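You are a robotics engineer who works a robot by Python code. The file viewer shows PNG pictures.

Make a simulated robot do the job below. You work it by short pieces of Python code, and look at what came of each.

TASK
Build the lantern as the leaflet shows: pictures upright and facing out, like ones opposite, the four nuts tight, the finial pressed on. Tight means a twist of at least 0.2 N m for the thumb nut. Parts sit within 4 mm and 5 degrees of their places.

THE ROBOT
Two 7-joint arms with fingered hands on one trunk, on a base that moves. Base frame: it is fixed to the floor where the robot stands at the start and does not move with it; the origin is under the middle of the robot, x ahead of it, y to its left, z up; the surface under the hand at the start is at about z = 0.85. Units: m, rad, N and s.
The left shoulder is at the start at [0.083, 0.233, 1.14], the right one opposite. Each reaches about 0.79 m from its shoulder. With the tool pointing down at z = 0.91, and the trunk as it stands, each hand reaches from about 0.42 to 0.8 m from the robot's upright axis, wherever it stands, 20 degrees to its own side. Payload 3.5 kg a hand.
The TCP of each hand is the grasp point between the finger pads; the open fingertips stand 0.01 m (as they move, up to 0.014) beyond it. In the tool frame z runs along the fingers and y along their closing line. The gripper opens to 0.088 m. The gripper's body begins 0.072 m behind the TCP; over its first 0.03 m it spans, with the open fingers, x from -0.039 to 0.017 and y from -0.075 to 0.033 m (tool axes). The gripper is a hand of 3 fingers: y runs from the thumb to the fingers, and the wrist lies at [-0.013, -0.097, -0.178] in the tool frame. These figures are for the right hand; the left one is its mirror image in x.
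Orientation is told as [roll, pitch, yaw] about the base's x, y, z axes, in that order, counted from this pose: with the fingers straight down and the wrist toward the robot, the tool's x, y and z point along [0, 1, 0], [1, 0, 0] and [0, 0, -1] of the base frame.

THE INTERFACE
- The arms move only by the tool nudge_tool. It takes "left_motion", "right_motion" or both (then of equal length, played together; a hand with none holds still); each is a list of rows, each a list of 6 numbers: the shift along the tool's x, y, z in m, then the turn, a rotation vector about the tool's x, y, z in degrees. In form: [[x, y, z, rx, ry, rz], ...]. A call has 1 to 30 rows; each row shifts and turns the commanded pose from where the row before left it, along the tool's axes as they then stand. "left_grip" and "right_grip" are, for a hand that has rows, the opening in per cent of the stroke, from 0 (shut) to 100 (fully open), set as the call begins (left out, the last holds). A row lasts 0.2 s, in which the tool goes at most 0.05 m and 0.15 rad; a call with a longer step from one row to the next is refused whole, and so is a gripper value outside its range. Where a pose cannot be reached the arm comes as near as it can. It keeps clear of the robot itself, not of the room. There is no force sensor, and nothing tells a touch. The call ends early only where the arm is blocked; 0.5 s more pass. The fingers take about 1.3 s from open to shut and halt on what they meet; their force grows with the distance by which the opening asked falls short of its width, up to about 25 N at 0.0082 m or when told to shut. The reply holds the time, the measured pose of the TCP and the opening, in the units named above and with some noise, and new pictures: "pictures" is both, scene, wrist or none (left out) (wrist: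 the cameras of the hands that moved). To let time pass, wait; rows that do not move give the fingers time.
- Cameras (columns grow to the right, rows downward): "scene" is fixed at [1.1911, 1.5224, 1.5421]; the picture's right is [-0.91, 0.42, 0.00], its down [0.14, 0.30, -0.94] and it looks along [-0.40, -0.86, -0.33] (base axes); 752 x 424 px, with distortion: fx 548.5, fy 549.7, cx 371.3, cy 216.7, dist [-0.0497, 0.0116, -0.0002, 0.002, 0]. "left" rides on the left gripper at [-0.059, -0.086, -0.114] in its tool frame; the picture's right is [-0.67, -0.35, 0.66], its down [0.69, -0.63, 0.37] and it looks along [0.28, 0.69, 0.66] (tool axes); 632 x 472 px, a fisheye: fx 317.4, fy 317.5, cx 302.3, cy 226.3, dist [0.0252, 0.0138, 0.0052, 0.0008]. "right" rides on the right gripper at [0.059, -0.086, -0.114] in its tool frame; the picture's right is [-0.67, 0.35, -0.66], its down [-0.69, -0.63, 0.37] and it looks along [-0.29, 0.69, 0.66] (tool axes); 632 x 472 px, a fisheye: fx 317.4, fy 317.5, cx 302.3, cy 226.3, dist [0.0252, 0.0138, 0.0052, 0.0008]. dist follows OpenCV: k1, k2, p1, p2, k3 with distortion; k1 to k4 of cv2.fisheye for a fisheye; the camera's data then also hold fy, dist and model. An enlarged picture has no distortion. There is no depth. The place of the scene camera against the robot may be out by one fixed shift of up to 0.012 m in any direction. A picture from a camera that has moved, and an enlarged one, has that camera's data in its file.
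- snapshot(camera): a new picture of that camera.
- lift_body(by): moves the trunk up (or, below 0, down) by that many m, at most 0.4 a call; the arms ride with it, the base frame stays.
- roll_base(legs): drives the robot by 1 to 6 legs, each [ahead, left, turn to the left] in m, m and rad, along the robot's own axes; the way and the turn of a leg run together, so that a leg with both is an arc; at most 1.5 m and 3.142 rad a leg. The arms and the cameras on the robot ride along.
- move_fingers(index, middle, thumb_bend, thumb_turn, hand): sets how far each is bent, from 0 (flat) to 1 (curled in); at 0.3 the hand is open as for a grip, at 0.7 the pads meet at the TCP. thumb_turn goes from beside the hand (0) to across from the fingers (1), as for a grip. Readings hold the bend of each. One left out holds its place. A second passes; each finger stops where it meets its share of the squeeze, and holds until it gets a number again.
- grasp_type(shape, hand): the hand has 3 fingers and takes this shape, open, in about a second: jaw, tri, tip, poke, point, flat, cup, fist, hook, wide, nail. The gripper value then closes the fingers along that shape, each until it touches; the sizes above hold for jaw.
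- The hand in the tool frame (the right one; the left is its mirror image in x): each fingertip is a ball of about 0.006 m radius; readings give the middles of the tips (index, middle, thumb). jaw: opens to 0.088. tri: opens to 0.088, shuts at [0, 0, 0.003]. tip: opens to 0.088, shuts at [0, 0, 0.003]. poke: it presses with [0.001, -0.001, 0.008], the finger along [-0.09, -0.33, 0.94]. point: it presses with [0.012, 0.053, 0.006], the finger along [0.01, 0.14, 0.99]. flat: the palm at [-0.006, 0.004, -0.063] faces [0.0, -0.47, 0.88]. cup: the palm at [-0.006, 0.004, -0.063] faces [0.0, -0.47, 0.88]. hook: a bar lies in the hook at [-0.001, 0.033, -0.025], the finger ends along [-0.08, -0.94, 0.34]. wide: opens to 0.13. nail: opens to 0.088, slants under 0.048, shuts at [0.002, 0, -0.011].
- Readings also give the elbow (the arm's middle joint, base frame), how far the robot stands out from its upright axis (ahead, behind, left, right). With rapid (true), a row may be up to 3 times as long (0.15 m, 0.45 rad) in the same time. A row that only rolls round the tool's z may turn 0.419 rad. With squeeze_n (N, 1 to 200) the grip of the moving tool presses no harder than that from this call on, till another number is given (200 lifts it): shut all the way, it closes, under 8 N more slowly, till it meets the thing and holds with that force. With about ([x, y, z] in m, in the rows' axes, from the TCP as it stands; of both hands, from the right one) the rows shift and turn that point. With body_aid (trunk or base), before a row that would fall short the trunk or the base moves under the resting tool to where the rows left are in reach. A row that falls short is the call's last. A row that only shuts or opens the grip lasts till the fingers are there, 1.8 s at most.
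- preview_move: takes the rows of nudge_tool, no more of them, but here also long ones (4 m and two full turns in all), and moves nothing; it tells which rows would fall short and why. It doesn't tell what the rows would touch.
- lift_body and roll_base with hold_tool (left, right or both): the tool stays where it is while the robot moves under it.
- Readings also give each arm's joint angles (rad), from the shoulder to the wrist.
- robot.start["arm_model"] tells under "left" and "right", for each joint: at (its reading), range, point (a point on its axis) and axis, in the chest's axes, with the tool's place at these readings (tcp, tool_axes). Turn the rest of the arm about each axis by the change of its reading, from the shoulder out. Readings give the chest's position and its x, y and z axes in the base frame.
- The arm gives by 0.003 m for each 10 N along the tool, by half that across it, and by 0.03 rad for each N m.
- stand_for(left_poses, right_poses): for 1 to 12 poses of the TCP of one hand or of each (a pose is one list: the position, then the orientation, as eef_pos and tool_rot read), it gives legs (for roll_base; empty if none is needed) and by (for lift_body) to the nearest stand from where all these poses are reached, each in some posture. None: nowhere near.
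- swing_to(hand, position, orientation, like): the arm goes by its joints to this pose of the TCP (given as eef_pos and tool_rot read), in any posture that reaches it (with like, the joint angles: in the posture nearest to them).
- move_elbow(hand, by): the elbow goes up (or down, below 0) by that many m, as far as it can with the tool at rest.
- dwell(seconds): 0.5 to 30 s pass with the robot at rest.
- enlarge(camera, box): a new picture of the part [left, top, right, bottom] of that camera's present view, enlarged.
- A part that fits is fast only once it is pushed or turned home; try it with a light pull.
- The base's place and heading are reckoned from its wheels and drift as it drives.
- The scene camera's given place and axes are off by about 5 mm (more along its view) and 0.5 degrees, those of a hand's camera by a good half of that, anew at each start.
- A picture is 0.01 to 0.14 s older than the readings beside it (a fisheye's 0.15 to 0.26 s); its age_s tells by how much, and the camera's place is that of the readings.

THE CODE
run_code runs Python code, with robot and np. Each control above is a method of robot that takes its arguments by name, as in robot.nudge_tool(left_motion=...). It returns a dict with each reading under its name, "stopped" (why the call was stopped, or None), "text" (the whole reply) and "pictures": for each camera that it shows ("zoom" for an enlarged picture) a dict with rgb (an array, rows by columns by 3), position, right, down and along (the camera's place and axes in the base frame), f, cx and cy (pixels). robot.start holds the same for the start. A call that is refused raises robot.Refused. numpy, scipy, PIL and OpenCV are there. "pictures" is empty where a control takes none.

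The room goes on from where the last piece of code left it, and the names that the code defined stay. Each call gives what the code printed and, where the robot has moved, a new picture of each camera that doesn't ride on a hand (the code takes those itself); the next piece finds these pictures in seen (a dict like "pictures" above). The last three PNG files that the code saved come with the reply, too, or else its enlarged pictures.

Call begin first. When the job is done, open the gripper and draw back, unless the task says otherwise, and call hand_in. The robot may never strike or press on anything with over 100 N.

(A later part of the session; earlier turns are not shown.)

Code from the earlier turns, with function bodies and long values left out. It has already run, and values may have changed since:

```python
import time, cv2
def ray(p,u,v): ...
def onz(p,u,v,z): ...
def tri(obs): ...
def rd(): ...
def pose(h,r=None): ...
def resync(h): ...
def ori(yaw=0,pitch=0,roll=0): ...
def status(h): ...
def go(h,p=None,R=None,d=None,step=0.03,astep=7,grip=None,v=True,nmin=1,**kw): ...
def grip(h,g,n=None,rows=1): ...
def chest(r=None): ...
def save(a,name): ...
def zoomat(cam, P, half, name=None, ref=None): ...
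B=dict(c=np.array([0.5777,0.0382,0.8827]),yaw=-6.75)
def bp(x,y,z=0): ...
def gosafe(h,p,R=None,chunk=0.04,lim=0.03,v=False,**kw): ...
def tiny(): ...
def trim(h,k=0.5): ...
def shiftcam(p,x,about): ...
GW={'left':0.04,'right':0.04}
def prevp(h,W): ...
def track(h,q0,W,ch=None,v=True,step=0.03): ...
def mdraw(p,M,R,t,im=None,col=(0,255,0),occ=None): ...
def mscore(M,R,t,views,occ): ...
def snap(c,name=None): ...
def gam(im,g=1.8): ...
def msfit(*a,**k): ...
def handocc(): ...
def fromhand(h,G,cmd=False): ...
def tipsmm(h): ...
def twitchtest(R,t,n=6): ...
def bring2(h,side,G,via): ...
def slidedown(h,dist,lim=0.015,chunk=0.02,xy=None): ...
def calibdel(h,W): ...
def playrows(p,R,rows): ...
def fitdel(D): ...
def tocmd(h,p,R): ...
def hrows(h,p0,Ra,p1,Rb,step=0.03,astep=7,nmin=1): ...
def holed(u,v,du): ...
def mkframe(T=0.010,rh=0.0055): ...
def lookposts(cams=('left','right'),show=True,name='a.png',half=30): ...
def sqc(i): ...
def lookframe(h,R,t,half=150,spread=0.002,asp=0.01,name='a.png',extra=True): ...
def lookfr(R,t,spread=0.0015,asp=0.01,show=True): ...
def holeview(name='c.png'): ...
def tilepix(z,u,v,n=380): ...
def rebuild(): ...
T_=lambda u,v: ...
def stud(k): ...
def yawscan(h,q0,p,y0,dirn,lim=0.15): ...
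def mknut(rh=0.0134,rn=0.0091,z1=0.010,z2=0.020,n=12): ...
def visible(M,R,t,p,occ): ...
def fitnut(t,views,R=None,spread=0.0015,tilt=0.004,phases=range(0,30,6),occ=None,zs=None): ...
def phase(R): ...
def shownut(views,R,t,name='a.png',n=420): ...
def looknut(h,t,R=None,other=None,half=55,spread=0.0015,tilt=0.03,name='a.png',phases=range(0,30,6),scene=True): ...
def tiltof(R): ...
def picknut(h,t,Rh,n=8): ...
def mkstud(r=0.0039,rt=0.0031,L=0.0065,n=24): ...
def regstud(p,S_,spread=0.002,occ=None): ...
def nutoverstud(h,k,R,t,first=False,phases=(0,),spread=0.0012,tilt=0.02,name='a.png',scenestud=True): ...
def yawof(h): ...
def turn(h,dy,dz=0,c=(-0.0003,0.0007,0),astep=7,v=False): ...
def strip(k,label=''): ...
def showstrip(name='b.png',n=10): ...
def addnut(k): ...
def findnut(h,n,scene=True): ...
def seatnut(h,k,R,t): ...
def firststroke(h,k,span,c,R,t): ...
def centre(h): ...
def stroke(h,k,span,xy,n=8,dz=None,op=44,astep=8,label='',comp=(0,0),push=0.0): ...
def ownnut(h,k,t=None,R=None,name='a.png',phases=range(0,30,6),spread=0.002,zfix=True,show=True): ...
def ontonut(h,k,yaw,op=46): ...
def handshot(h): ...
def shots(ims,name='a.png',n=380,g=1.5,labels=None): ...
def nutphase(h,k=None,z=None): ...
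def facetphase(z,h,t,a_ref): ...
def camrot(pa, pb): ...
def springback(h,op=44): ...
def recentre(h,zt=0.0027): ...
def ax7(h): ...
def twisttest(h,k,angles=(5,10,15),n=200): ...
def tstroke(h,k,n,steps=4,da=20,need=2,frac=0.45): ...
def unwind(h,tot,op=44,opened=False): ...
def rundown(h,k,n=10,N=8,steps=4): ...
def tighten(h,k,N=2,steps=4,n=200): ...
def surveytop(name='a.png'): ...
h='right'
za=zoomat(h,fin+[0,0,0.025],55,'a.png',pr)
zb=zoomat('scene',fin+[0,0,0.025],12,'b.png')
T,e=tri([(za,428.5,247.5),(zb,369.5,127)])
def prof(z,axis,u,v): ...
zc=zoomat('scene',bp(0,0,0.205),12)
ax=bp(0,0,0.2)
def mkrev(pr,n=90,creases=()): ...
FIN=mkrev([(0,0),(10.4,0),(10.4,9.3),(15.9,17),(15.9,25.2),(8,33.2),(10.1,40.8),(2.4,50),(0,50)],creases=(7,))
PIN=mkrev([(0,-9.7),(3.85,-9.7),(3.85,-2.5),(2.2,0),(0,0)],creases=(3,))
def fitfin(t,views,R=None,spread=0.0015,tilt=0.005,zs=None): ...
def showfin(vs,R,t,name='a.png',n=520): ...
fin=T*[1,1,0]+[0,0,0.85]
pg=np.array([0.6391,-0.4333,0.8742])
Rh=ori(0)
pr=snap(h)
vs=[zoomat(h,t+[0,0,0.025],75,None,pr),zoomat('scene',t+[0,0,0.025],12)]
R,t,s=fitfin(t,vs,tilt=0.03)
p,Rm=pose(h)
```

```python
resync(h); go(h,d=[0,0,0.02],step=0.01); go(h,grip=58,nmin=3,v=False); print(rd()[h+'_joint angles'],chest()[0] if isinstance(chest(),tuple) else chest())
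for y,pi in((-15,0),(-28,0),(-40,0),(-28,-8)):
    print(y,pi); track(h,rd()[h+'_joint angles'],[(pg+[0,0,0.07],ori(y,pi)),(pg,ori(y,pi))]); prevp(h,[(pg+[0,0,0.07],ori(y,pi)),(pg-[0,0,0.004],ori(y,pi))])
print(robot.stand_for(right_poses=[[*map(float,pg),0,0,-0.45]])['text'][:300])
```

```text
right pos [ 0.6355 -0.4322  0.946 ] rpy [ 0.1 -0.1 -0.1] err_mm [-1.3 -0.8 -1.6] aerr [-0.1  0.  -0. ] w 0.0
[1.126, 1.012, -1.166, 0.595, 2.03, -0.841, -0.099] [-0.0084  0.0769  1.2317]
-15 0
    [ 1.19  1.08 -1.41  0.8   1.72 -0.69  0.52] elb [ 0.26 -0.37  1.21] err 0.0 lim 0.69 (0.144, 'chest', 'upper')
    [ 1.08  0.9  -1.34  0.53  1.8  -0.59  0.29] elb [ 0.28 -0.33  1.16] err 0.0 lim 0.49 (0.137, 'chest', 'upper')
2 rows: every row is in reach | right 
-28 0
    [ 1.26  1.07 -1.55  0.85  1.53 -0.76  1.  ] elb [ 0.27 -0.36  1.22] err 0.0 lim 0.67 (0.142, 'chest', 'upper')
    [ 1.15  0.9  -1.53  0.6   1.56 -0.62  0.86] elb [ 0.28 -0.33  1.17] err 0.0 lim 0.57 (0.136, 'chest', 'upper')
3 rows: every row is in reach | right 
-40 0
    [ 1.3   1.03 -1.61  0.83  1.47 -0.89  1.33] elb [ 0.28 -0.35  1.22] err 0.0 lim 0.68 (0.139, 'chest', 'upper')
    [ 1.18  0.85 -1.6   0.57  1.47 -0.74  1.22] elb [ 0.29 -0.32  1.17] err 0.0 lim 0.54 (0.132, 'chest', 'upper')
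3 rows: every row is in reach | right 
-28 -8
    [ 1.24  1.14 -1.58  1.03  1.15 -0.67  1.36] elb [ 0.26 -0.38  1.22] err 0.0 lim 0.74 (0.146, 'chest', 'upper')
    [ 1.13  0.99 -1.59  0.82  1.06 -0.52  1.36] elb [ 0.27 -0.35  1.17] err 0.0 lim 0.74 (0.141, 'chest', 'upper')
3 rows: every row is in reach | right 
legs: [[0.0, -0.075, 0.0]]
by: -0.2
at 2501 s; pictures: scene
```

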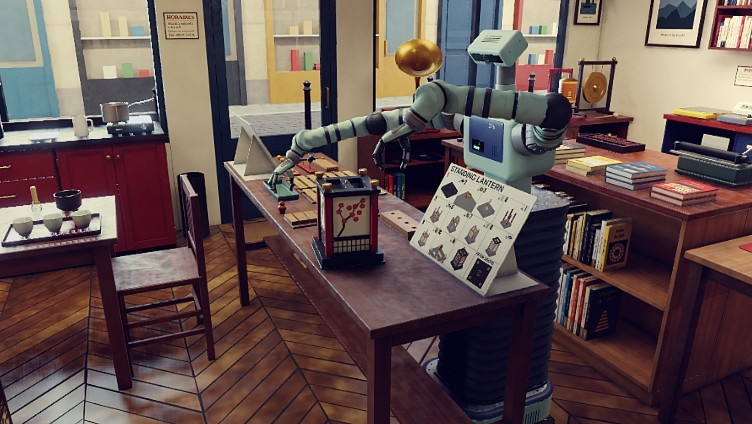

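```python
import inspect
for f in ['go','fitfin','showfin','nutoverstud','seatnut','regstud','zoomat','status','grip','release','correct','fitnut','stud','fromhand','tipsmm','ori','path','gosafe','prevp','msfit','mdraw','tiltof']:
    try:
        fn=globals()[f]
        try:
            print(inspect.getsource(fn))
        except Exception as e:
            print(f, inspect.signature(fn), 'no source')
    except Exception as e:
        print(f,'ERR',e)
print(FIN if len(str(FIN))<1500 else type(FIN))
print(PIN if len(str(PIN))<1500 else type(PIN))
status(h)
```

```text
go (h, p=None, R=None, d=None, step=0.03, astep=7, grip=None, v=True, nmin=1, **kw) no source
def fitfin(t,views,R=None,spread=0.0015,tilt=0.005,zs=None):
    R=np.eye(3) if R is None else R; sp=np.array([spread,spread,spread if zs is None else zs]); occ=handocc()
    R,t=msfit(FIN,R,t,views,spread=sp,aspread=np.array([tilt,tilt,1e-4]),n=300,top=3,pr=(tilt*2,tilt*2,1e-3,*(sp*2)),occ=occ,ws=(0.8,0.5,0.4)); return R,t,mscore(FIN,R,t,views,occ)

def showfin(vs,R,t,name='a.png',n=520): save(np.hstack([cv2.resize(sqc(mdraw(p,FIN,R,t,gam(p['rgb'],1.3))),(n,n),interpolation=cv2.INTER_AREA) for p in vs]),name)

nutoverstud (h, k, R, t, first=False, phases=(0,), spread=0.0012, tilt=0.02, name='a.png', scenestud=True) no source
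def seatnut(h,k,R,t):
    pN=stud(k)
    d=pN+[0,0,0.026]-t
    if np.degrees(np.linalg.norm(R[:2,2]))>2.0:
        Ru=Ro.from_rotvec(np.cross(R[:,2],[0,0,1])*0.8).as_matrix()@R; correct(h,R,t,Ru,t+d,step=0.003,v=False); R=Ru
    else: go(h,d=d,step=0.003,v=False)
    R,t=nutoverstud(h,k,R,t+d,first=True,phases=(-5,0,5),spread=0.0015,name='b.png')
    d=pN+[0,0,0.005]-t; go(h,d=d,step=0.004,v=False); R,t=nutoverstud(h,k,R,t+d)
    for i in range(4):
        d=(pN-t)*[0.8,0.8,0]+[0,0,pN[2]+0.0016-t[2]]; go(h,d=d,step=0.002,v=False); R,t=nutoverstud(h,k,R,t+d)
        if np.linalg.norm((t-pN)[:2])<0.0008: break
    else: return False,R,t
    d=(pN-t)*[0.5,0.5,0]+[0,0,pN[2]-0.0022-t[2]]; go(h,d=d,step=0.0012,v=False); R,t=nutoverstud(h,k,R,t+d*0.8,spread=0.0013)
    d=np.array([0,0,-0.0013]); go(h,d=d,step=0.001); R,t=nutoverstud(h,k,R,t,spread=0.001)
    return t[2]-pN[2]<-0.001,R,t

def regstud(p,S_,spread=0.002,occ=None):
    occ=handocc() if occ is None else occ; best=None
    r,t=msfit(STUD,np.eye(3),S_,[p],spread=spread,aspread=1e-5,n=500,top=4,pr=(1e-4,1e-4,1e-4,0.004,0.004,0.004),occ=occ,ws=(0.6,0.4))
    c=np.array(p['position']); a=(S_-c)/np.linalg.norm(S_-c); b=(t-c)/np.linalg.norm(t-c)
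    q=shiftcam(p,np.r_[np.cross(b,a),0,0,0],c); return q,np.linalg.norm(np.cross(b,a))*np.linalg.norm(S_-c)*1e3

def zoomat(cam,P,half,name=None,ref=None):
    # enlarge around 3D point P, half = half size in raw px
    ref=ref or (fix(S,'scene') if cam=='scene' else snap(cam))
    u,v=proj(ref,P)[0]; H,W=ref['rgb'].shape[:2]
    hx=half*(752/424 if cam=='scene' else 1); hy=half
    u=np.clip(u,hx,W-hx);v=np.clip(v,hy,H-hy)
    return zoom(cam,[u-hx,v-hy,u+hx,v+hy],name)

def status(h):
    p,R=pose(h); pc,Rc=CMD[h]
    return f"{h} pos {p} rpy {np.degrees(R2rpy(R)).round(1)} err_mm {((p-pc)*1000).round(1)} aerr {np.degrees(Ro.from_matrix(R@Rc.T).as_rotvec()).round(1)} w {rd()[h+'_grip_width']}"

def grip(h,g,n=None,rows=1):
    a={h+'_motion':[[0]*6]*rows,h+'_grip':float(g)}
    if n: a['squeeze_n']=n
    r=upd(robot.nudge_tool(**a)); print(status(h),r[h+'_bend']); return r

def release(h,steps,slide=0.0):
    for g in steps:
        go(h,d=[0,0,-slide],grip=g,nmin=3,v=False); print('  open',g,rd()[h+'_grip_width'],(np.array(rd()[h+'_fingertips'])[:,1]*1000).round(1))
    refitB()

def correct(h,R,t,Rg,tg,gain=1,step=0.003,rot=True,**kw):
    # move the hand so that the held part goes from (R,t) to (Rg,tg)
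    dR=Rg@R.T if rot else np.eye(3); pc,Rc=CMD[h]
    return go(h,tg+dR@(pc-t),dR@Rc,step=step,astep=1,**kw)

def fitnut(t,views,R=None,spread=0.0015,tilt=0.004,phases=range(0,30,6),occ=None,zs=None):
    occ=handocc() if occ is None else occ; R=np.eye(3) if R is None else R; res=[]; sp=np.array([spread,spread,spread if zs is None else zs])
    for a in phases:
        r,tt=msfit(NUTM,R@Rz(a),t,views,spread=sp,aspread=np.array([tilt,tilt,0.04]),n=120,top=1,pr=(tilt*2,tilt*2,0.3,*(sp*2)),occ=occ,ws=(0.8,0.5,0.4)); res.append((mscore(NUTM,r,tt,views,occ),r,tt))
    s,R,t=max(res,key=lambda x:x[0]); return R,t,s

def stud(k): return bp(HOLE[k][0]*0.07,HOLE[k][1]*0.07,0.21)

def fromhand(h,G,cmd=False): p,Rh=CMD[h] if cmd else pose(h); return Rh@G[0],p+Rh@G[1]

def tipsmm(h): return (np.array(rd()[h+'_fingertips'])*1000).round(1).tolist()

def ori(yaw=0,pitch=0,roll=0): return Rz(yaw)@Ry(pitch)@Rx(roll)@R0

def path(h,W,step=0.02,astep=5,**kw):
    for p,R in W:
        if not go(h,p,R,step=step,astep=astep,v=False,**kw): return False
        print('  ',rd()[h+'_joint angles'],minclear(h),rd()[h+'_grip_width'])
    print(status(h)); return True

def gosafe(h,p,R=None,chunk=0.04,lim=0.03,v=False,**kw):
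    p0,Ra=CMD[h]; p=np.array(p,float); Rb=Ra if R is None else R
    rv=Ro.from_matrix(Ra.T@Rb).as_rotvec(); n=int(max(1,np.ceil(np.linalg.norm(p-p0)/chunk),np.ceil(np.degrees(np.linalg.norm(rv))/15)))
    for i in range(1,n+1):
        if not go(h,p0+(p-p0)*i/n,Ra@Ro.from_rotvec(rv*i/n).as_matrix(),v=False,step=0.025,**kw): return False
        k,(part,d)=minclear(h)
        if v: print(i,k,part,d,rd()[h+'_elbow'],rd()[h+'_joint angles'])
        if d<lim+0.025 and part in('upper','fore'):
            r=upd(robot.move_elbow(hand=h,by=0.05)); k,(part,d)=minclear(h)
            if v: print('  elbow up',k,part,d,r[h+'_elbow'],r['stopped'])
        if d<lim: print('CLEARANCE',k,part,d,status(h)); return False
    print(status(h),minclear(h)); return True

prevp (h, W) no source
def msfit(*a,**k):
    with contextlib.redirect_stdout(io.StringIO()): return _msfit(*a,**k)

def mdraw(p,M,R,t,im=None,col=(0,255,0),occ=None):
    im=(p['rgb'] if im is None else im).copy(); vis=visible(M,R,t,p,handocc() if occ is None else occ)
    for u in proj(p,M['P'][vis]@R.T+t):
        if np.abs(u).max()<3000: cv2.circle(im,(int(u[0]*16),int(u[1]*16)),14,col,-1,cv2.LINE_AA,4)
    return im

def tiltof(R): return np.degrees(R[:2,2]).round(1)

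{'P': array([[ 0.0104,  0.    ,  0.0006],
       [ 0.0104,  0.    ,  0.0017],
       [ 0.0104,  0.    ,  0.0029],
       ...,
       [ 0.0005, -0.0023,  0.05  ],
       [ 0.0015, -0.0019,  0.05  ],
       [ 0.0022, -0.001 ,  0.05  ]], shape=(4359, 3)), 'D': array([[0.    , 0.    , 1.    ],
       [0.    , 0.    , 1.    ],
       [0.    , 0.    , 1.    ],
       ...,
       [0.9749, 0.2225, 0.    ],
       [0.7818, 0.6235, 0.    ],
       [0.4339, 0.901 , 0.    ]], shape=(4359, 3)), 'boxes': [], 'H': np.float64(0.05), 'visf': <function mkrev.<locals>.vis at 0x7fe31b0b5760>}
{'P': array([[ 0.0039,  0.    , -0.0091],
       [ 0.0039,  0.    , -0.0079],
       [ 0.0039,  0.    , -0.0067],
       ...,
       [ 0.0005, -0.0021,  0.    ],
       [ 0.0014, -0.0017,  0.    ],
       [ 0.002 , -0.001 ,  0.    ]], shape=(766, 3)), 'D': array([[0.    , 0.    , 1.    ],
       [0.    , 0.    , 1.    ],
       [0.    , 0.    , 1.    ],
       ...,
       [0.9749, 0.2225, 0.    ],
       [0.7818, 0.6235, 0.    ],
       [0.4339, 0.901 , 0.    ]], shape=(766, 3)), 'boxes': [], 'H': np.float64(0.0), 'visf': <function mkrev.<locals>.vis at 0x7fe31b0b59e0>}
at 2501 s; pictures: none, as the robot has not moved
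```

```python
print(status(h))
go(h,[0.6355,-0.432,0.96],ori(0))
gosafe(h,[0.6391,-0.4333,0.955],ori(-28))
tF=np.array([0.6391,-0.4333,0.85])
z1=zoomat(h,tF+[0,0,0.025],55)
z2=zoomat('scene',tF+[0,0,0.025],25)
RF,tF2,s=fitfin(tF,[z1],zs=0.0001,spread=0.003); print(tF2,tiltof(RF),s)
showfin([z1,z2],RF,tF2)
print(tipsmm(h))
```

```text
right pos [ 0.6355 -0.4323  0.9458] rpy [ 0.2 -0.1 -0.1] err_mm [-1.3 -0.9 -1.8] aerr [0. 0. 0.] w 0.0514
right pos [ 0.6368 -0.4326  0.9592] rpy [ 0.2 -0.1 -0.1] err_mm [ 1.3 -0.6 -0.8] aerr [ 0.2 -0.1 -0.1] w 0.0514
right pos [ 0.6388 -0.4336  0.9549] rpy [ -0.   -0.4 -28.1] err_mm [-0.3 -0.3 -0.1] aerr [-0.2 -0.4 -0.1] w 0.0514 ('chest', ('upper', 0.141))
[ 0.6417 -0.4385  0.85  ] [-0.   0.2] 1.2195339
[[8.0, 31.3, 3.9], [-7.6, 32.6, 3.0], [0.8, -32.6, 3.1]]
at 2505 s; pictures: scene, a.png
```

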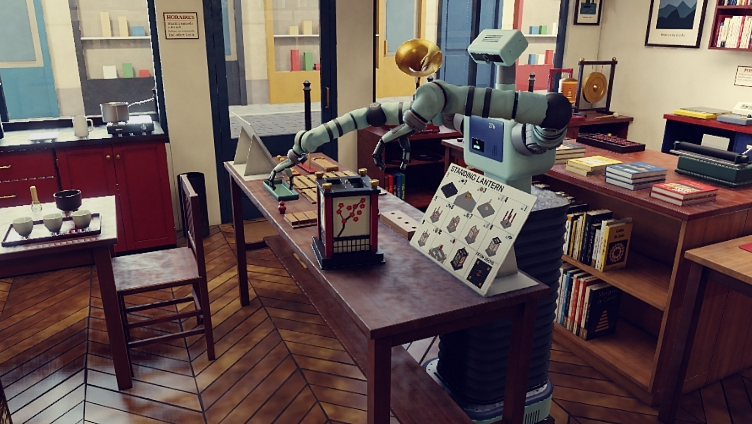

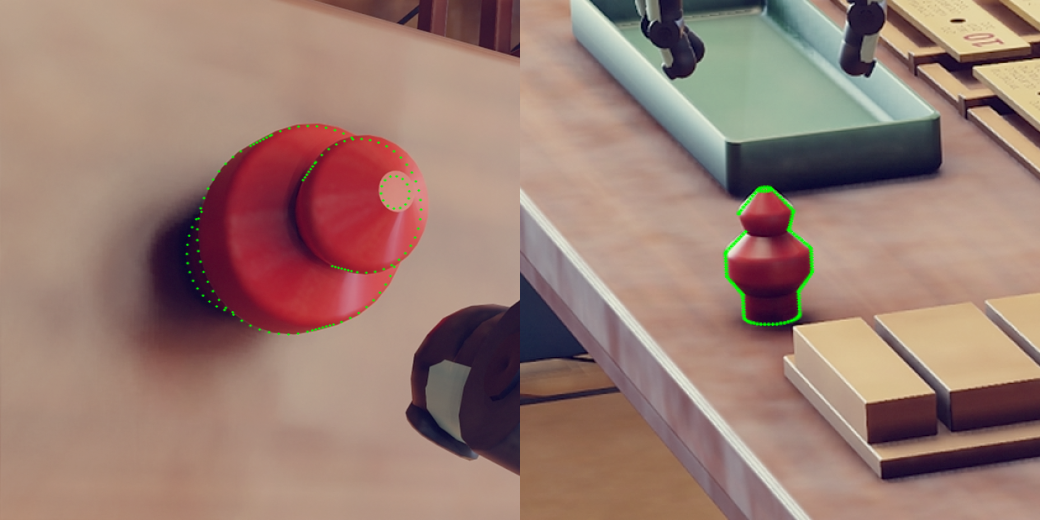

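```python
tF=tF2.copy()
pg=np.array([tF[0],tF[1],0.8742])
print(prevp(h,[(pg+[0,0,0.08],ori(-28)),(pg,ori(-28)),(pg-[0,0,0.004],ori(-28))]))
go(h,pg+[0,0,0.04],ori(-28),step=0.015)
z1=zoomat(h,tF+[0,0,0.025],80)
z2=zoomat('scene',tF+[0,0,0.025],25)
RF,tF2,s=fitfin(tF,[z1],zs=0.0001,spread=0.002); print(tF2,tiltof(RF),s)
showfin([z1,z2],RF,tF2)
print(tipsmm(h), rd()[h+'_joint angles'])
```

```text
3 rows: every row is in reach | right 
True
right pos [ 0.6424 -0.4381  0.914 ] rpy [  0.1  -0.2 -28. ] err_mm [ 0.7  0.4 -0.2] aerr [-0.1 -0.2  0. ] w 0.0514
[ 0.6428 -0.4389  0.8502] [ 1.2 -1.1] 1.2507458
[[8.0, 31.3, 3.9], [-7.6, 32.6, 3.0], [0.8, -32.6, 3.1]] [1.196, 0.96, -1.499, 0.637, 1.655, -0.717, 0.789]
at 2506 s; pictures: scene, a.png
```

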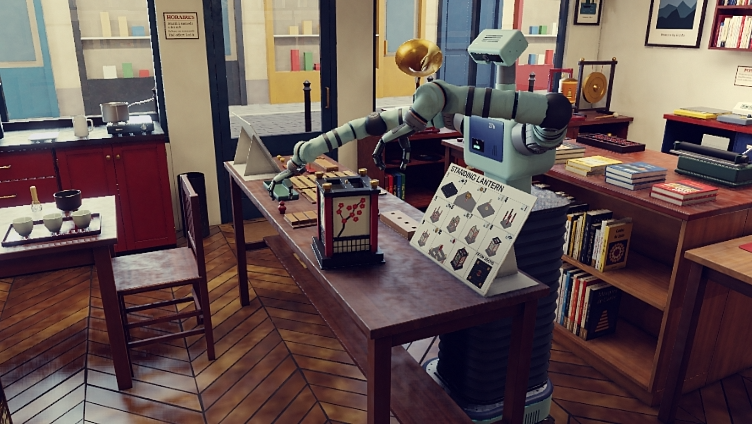

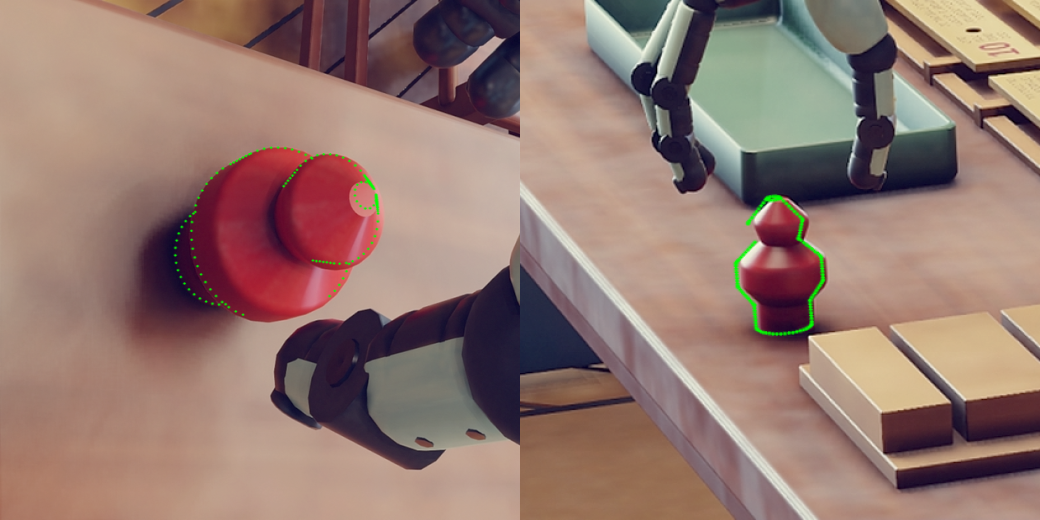

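```python
pg=np.array([0.6420,-0.4387,0.8742])
go(h,pg+[0,0,0.015],ori(-28),step=0.01)
go(h,pg,ori(-28),step=0.006)
z1=zoomat(h,tF+[0,0,0.025],110)
z2=zoomat('scene',tF+[0,0,0.025],25)
RF,tF2,s=fitfin(tF,[z1],zs=0.0001,spread=0.002); print(tF2,tiltof(RF),s)
showfin([z1,z2],RF,tF2)
print(tipsmm(h), rd()[h+'_joint angles'])
```

```text
right pos [ 0.6428 -0.4392  0.8874] rpy [ -0.1  -0.2 -28. ] err_mm [ 0.8 -0.5 -1.8] aerr [-0.2 -0.2  0. ] w 0.0514
right pos [ 0.6434 -0.4407  0.8746] rpy [ -0.1  -0.3 -28. ] err_mm [ 1.4 -2.   0.4] aerr [-0.2 -0.3  0. ] w 0.0514
[ 0.6418 -0.4392  0.8501] [ 0.8 -0.2] 1.2557143
[[8.0, 31.3, 3.9], [-7.6, 32.6, 3.0], [0.8, -32.6, 3.1]] [1.138, 0.778, -1.426, 0.319, 1.778, -0.663, 0.524]
at 2509 s; pictures: scene, a.png
```

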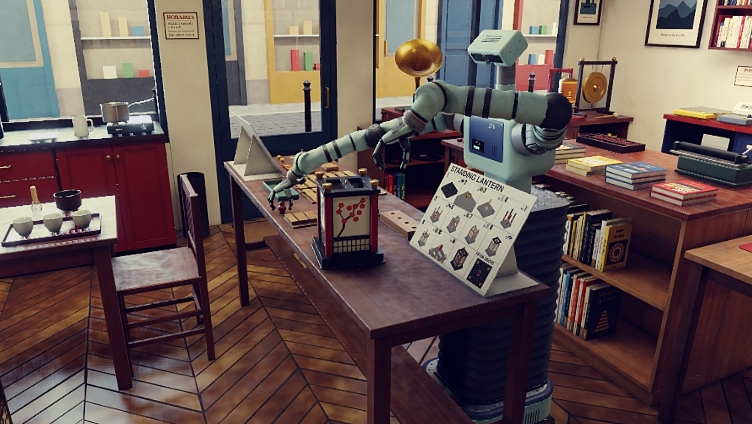

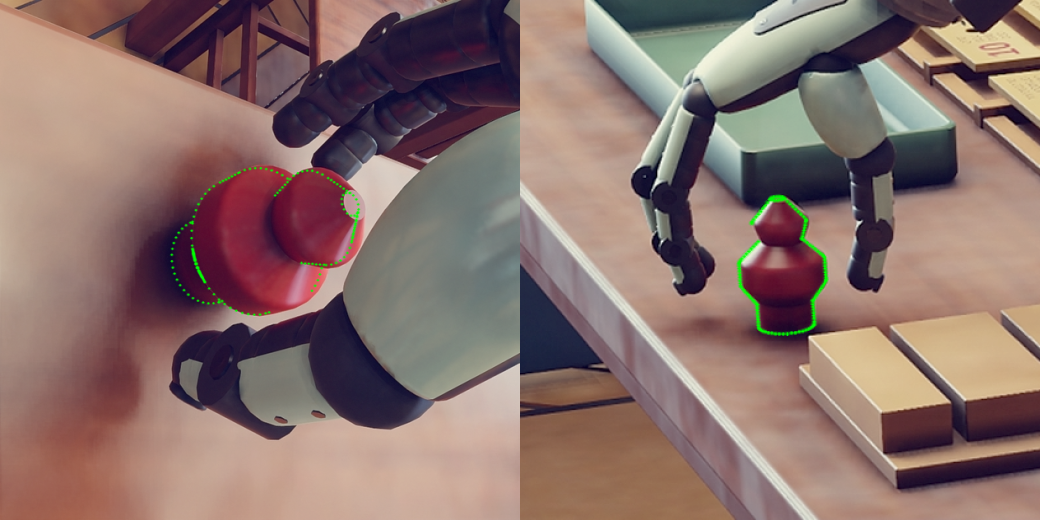

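```python
p,_=pose(h)
go(h,d=np.r_[(tF2-p)[:2]*0.9,0.0],step=0.002)
grip(h,44,n=10)
grip(h,0,n=10)
print(tipsmm(h))
z1=zoomat(h,tF+[0,0,0.025],110)
z2=zoomat('scene',tF+[0,0,0.025],25)
RF,tF2,s=fitfin(tF2,[z1,z2],spread=0.0015,tilt=0.02); print(tF2,tiltof(RF),s)
showfin([z1,z2],RF,tF2)
```

```text
right pos [ 0.6416 -0.4385  0.8747] rpy [ -0.2  -0.2 -27.9] err_mm [ 1.2 -1.   0.5] aerr [-0.3 -0.1  0.1] w 0.0514
right pos [ 0.6415 -0.4384  0.8748] rpy [ -0.1  -0.2 -27.9] err_mm [ 1.1 -0.9  0.6] aerr [-0.2 -0.2  0.1] w 0.0374 [0.52, 0.53, 0.52, 1.0]
right pos [ 0.6415 -0.4383  0.8747] rpy [ -0.1  -0.2 -27.9] err_mm [ 1.1 -0.8  0.5] aerr [-0.2 -0.2  0.1] w 0.0256 [0.59, 0.59, 0.58, 1.0]
[[7.6, 17.8, 3.0], [-6.7, 18.0, 2.9], [-0.3, -20.2, 2.5]]
[ 0.6417 -0.4384  0.852 ] [ 0.3 -0.1] 1.2747271
at 2512 s; pictures: scene, a.png
```

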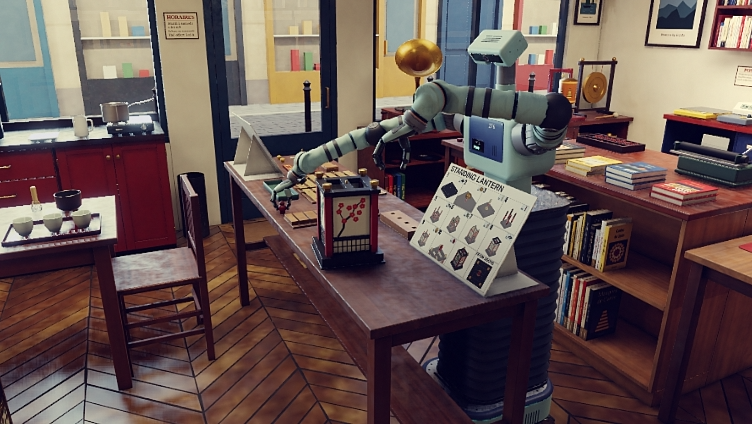

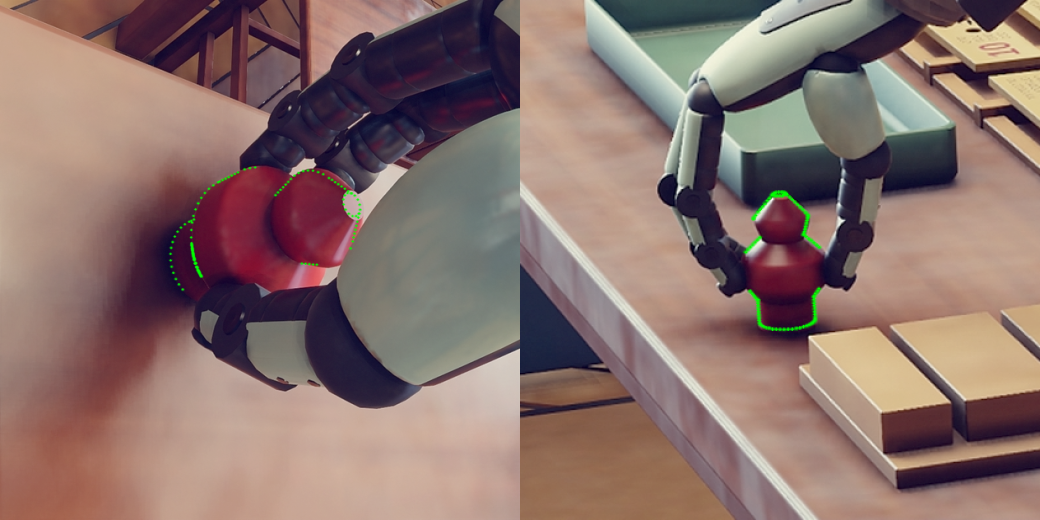

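```python
p,Rh=pose(h); GF=(Rh.T@RF,Rh.T@(tF2-p))
go(h,d=[0,0,0.024],step=0.008)
go(h,d=[-0.01,0.008,0.07],step=0.02)
R,t=fromhand(h,GF)
z1=zoomat(h,t+[0,0,0.025],110)
z2=zoomat('scene',t+[0,0,0.025],25)
RF,tF2,s=fitfin(t,[z1,z2],R=R,spread=0.0015,tilt=0.02); print(t,tF2,tiltof(RF),s)
p,Rh=pose(h); GF=(Rh.T@RF,Rh.T@(tF2-p)); print(GF[1]*1000,tipsmm(h))
showfin([z1,z2],RF,tF2)
print(B['c'],B.get('yaw'), bp(0,0,0.2125))
print(prevp(h,[(np.array([0.62,-0.40,1.2]),ori(-10)),(np.array([0.58,-0.15,1.2]),ori(15)),(bp(0,0,0.2125)+[0,0,0.1],ori(28)),(bp(0,0,0.2125)+[0,0,0.005],ori(28))]))
```

```text
right pos [ 0.6417 -0.4382  0.8975] rpy [ -0.1  -0.2 -27.9] err_mm [ 1.3 -0.7 -0.7] aerr [-0.2 -0.2  0.1] w 0.0254
right pos [ 0.6296 -0.429   0.9671] rpy [ -0.1  -0.2 -27.9] err_mm [-0.8  0.5 -1.1] aerr [-0.2 -0.2  0.1] w 0.0248
[ 0.6297 -0.429   0.9444] [ 0.6298 -0.4278  0.9464] [ 0.8 -0.2] 1.2732363
[ 0.9961 -2.2616 21.6526] [[7.2, 16.8, 3.9], [-7.5, 17.8, 2.6], [0.4, -19.8, 1.3]]
[0.5738 0.0501 0.8857] -11.136276462296488 [0.5738 0.0501 1.0982]
12 rows: every row is in reach | right 
True
at 2515 s; pictures: scene, a.png
```

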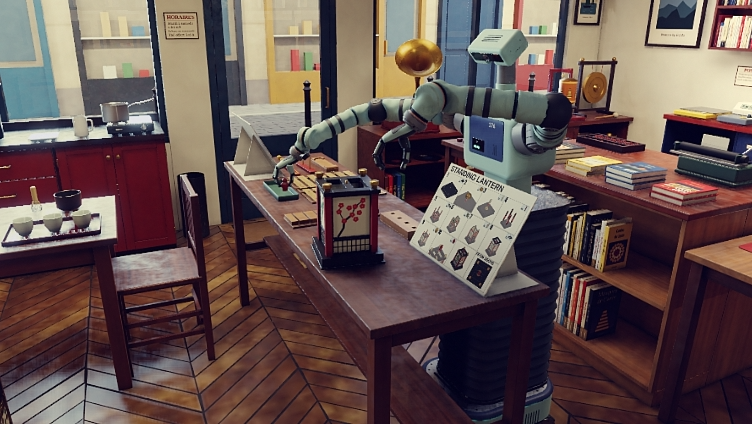

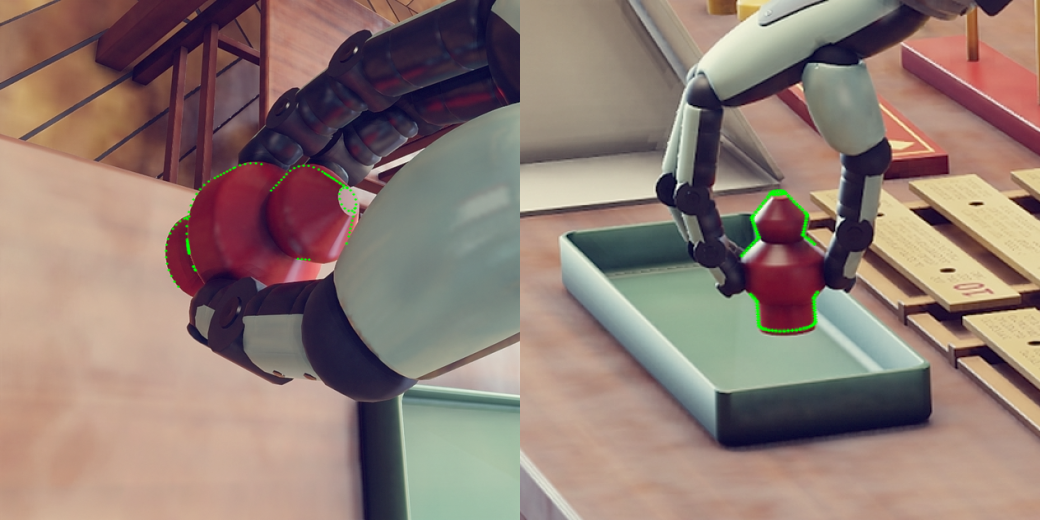

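```python
ok=gosafe(h,[0.61,-0.39,1.20],ori(-10))
if ok: ok=gosafe(h,[0.58,-0.15,1.20],ori(15))
pP=bp(0,0,0.2125)+[-0.0012,0.0014,0]
if ok: ok=gosafe(h,pP+[0,0,0.09],ori(28))
R,t=fromhand(h,GF); print(t,tipsmm(h))
mid=(t+pP)/2+[0,0,0.015]
z1=zoomat(h,mid,130)
z2=zoomat('scene',mid,40)
ims=[]
for p_ in (z1,z2):
    im=mdraw(p_,FIN,R,t,gam(p_['rgb'],1.3)); im=mdraw(p_,PIN,np.eye(3),pP,im,col=(255,255,0)); ims.append(cv2.resize(sqc(im),(640,640),interpolation=cv2.INTER_AREA))
save(np.hstack(ims),'a.png')
```

```text
right pos [ 0.6111 -0.3887  1.1984] rpy [ -0.1   0.1 -10. ] err_mm [ 1.1  1.3 -1.6] aerr [-0.1  0.1  0. ] w 0.0228 ('chest', ('upper', 0.147))
right pos [ 0.5791 -0.1492  1.1997] rpy [-0.3  0.  14.9] err_mm [-0.9  0.8 -0.3] aerr [-0.3 -0.1 -0.1] w 0.0237 ('lant', ('f1', 0.136))
right pos [0.5735 0.0515 1.1875] rpy [-0.3 -0.1 28. ] err_mm [ 0.9  0.  -0.7] aerr [-0.2 -0.3  0. ] w 0.0245 ('lant', ('f1', 0.105))
[0.5718 0.0516 1.1658] [[7.6, 16.7, 4.7], [-7.5, 17.1, 2.9], [-0.8, -21.1, 2.1]]
at 2534 s; pictures: scene, a.png
```

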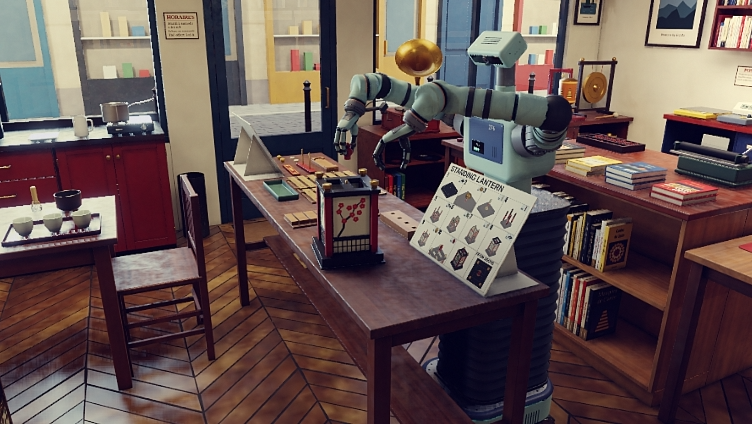

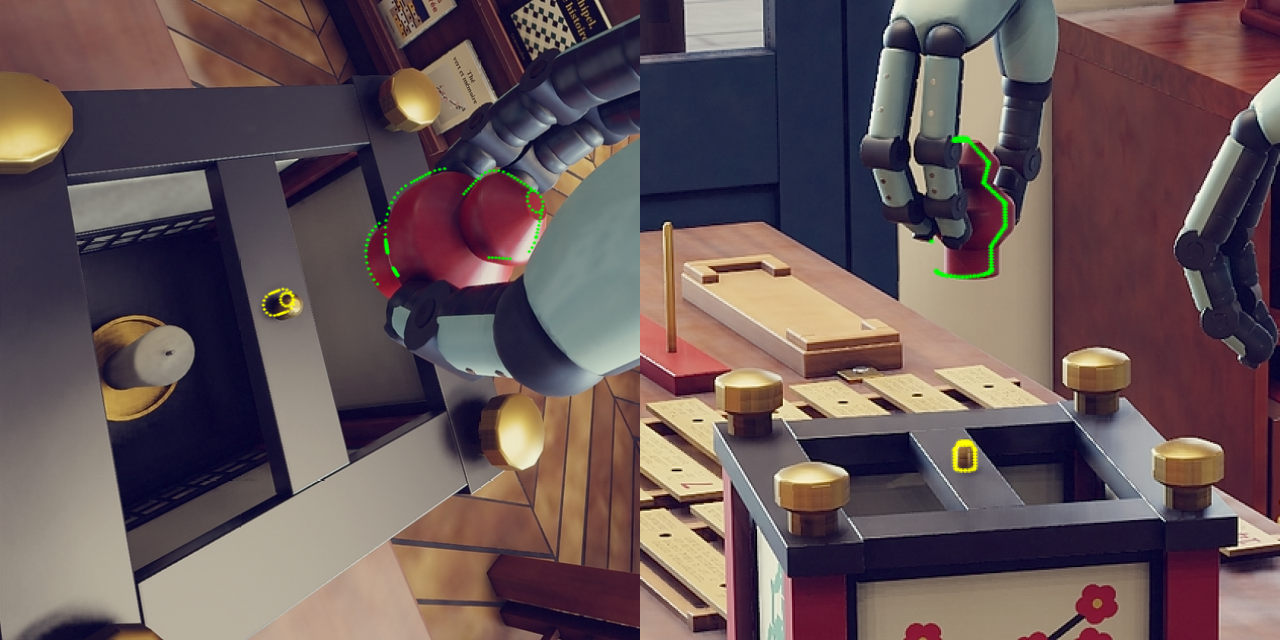

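```python
def regpin(p,S_,spread=0.002):
    occ=handocc()
    r,t=msfit(PIN,np.eye(3),S_,[p],spread=spread,aspread=1e-5,n=500,top=4,pr=(1e-4,1e-4,1e-4,0.004,0.004,0.004),occ=occ,ws=(0.6,0.4))
    c=np.array(p['position']); a=(S_-c)/np.linalg.norm(S_-c); b=(t-c)/np.linalg.norm(t-c)
    sh=np.r_[np.cross(b,a),0,0,0]
    return sh,np.linalg.norm(np.cross(b,a))*np.linalg.norm(S_-c)*1e3
SHP={}
def finover(R,t,reg=(True,True),spread=0.002,name='a.png',tilt=0.015):
    mid=(t+[0,0,0.03]+pP)/2
    vs=[zoomat(h,mid,100),zoomat('scene',mid,max(22,(t[2]+0.05-pP[2]+0.02)*200))]; out=[]
    for i,p_ in enumerate(vs):
        if reg[i]:
            SHP[i],e=regpin(p_,pP); print(' reg',i,round(e,2),end='')
        out.append(shiftcam(p_,SHP[i],np.array(p_['position'])))
    R,t,s=fitfin(t,out,R=R,spread=spread,tilt=tilt)
    print(' fin-pin mm',((t-pP)*1000).round(1),'tilt',tiltof(R),round(float(s),2),'hand',((pose(h)[0]-pP)*1000).round(1))
    ims=[]
    for p_ in out:
        im=mdraw(p_,FIN,R,t,gam(p_['rgb'],1.3)); im=mdraw(p_,PIN,np.eye(3),pP,im,col=(255,255,0)); ims.append(cv2.resize(sqc(im),(640,640),interpolation=cv2.INTER_AREA))
    save(np.hstack(ims),name); globals()['FV']=out
    return R,t
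go(h,d=[0,0,-0.042],step=0.01)
R,t=fromhand(h,GF)
R,t=finover(R,t,spread=0.003)
save(np.hstack([cv2.resize(sqc(gam(p_['rgb'],1.3)),(640,640),interpolation=cv2.INTER_AREA) for p_ in FV]),'b.png')
```

```text
right pos [0.5729 0.0531 1.1428] rpy [-0.2 -0.2 28. ] err_mm [ 0.3  1.6 -3.4] aerr [-0.1 -0.3  0. ] w 0.0245
 reg 0 3.71 reg 1 0.47 fin-pin mm [-2.6  2.6 24.2] tilt [0.6 0.9] 1.09 hand [ 0.3  1.6 44.8]
at 2536 s; pictures: scene, a.png, b.png
```

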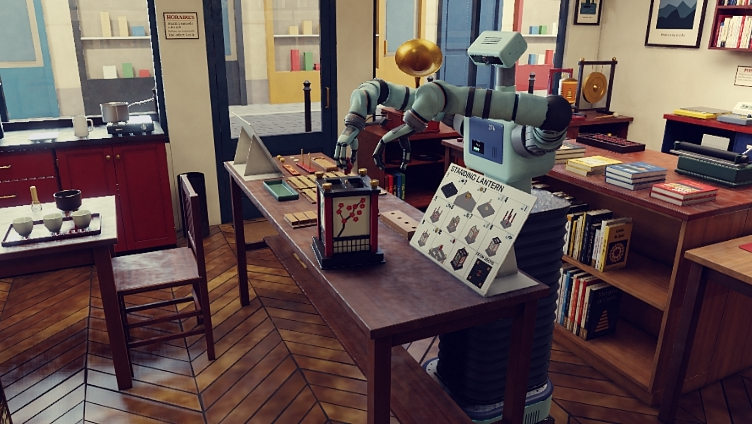

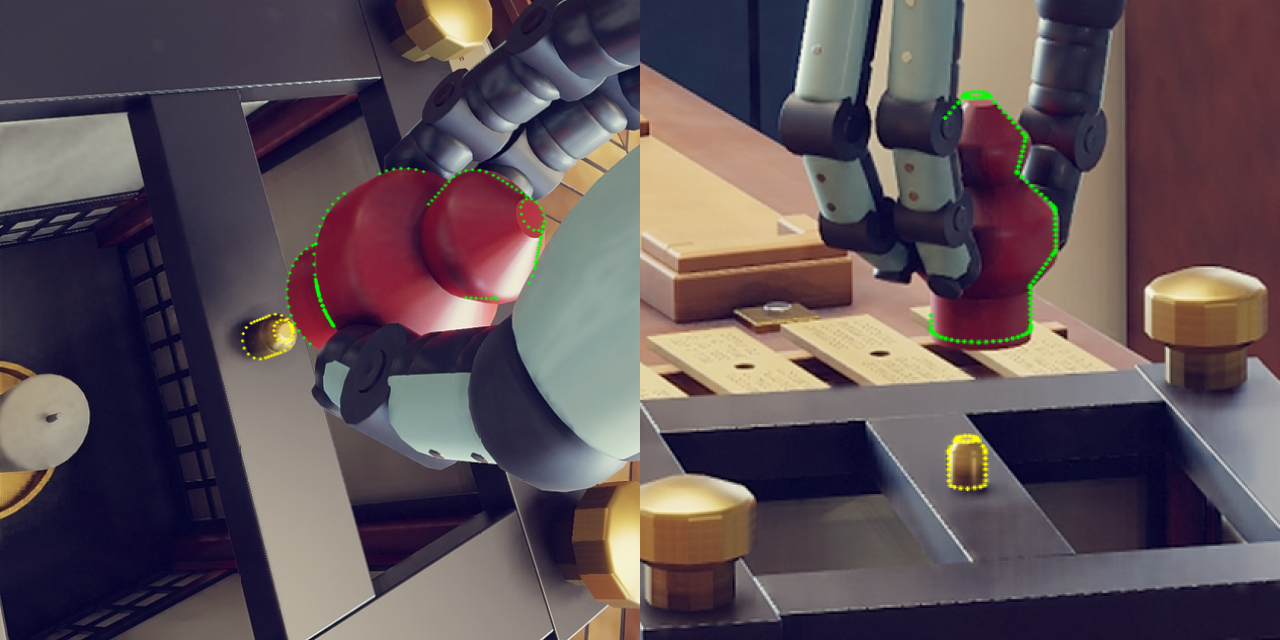

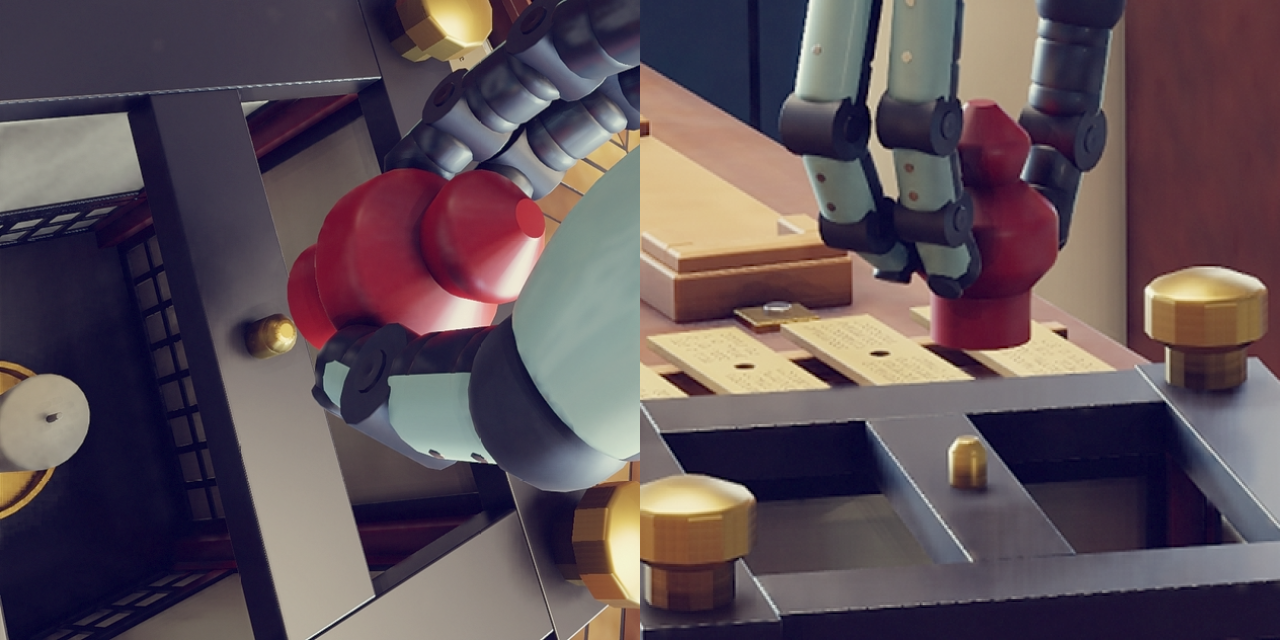

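```python
d=pP+[0,0,0.017]-t
go(h,d=d,step=0.003)
R,t=finover(R,t+d,spread=0.002)
save(np.hstack([cv2.resize(sqc(gam(p_['rgb'],1.3)),(640,640),interpolation=cv2.INTER_AREA) for p_ in FV]),'b.png')
print(tipsmm(h))
```

```text
right pos [0.5753 0.0493 1.1376] rpy [-0.2 -0.2 28. ] err_mm [ 0.1  0.4 -1.4] aerr [-0.1 -0.3  0. ] w 0.0245
 reg 0 3.33 reg 1 0.35 fin-pin mm [ 0.7 -0.5 17.6] tilt [0.4 0.9] 1.13 hand [ 2.6 -2.3 39.3]
[[7.6, 16.7, 4.7], [-7.5, 17.1, 2.9], [-0.8, -21.1, 2.1]]
at 2537 s; pictures: scene, a.png, b.png
```

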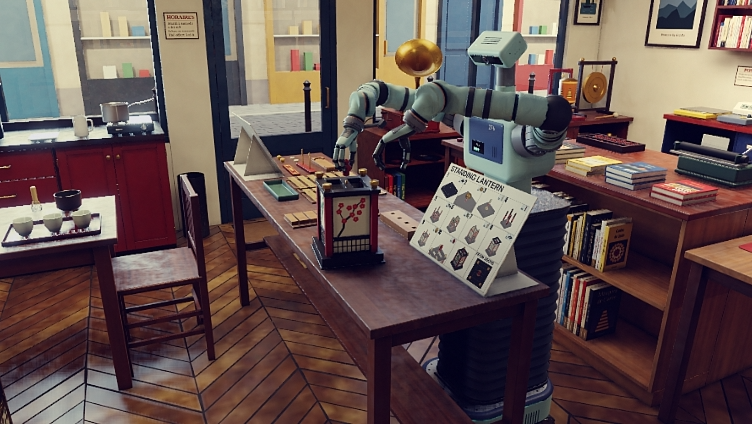

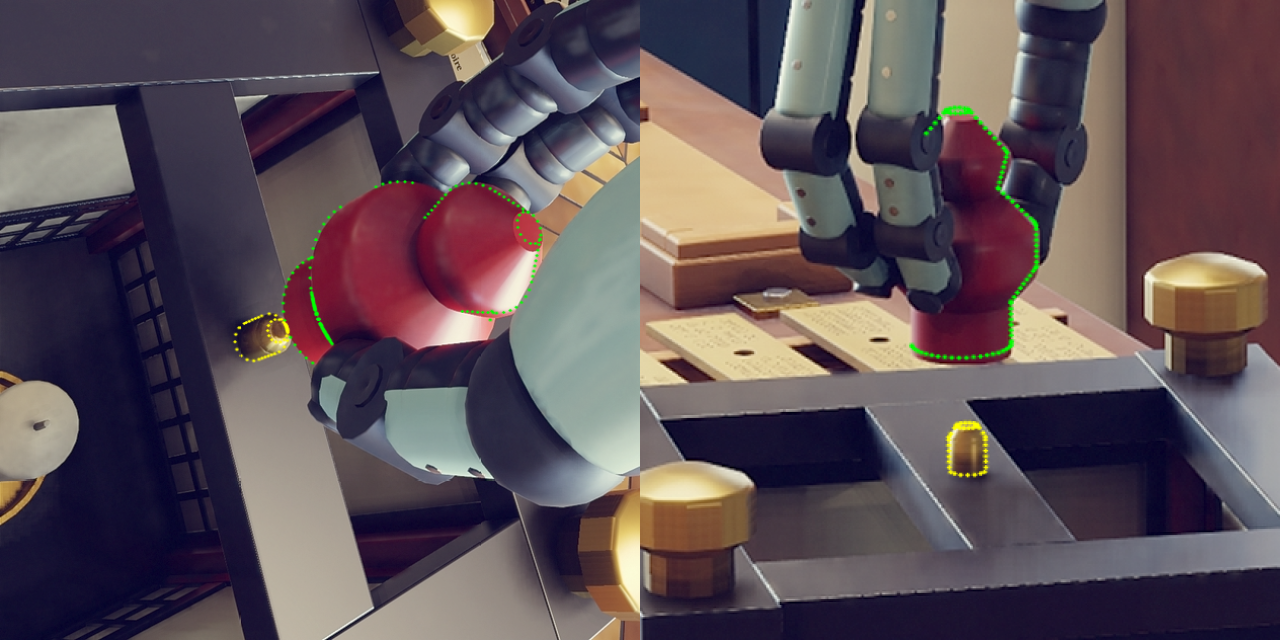

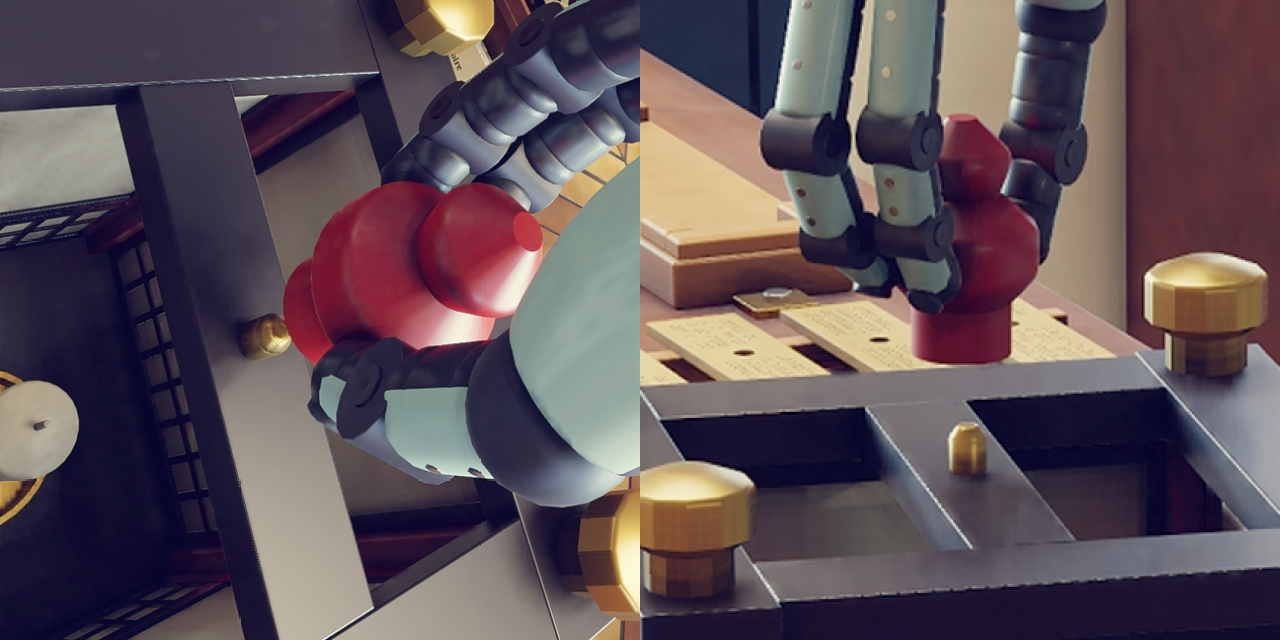

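```python
def finover(R,t,reg=(True,True,True),spread=0.002,name='a.png',tilt=0.015,use=(0,1,2)):
    mid=(t+[0,0,0.03]+pP)/2
    vs=[zoomat(h,mid,100),zoomat('scene',mid,max(18,(t[2]+0.05-pP[2]+0.02)*200)),zoomat('left',mid,45)]; out=[]
    for i,p_ in enumerate(vs):
        if reg[i]:
            SHP[i],e=regpin(p_,pP); print(' reg',i,round(e,2),end='')
        out.append(shiftcam(p_,SHP[i],np.array(p_['position'])))
    R,t,s=fitfin(t,[out[i] for i in use],R=R,spread=spread,tilt=tilt)
    print(' fin-pin mm',((t-pP)*1000).round(1),'tilt',tiltof(R),round(float(s),2),'hand',((pose(h)[0]-pP)*1000).round(1))
    ims=[]
    for p_ in out:
        im=mdraw(p_,FIN,R,t,gam(p_['rgb'],1.3)); im=mdraw(p_,PIN,np.eye(3),pP,im,col=(255,255,0)); ims.append(cv2.resize(sqc(im),(520,520),interpolation=cv2.INTER_AREA))
    raw=[cv2.resize(sqc(gam(p_['rgb'],1.3)),(520,520),interpolation=cv2.INTER_AREA) for p_ in out]
    save(np.vstack([np.hstack(ims),np.hstack(raw)]),name); globals()['FV']=out
    return R,t
R,t=finover(R,t,spread=0.0015)
for use in [(1,2),(0,2),(0,1)]:
    r_,t_,s=fitfin(t,[FV[i] for i in use],R=R,spread=0.0015,tilt=0.015); print(use,((t_-pP)*1000).round(1),tiltof(r_),s)
```

```text
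reg 0 2.87 reg 1 0.51 reg 2 0.93 fin-pin mm [ 1.   0.4 17.4] tilt [0.  0.5] 0.99 hand [ 2.6 -2.3 39.3]
(1, 2) [ 1.   0.5 16.4] [-0.5  1.1] 1.3543699
(0, 2) [ 1.5 -1.  16.3] [0.8 1. ] 1.0353665
(0, 1) [ 0.5 -0.9 17.7] [0.8 1. ] 1.0449187
at 2537 s; pictures: a.png
```

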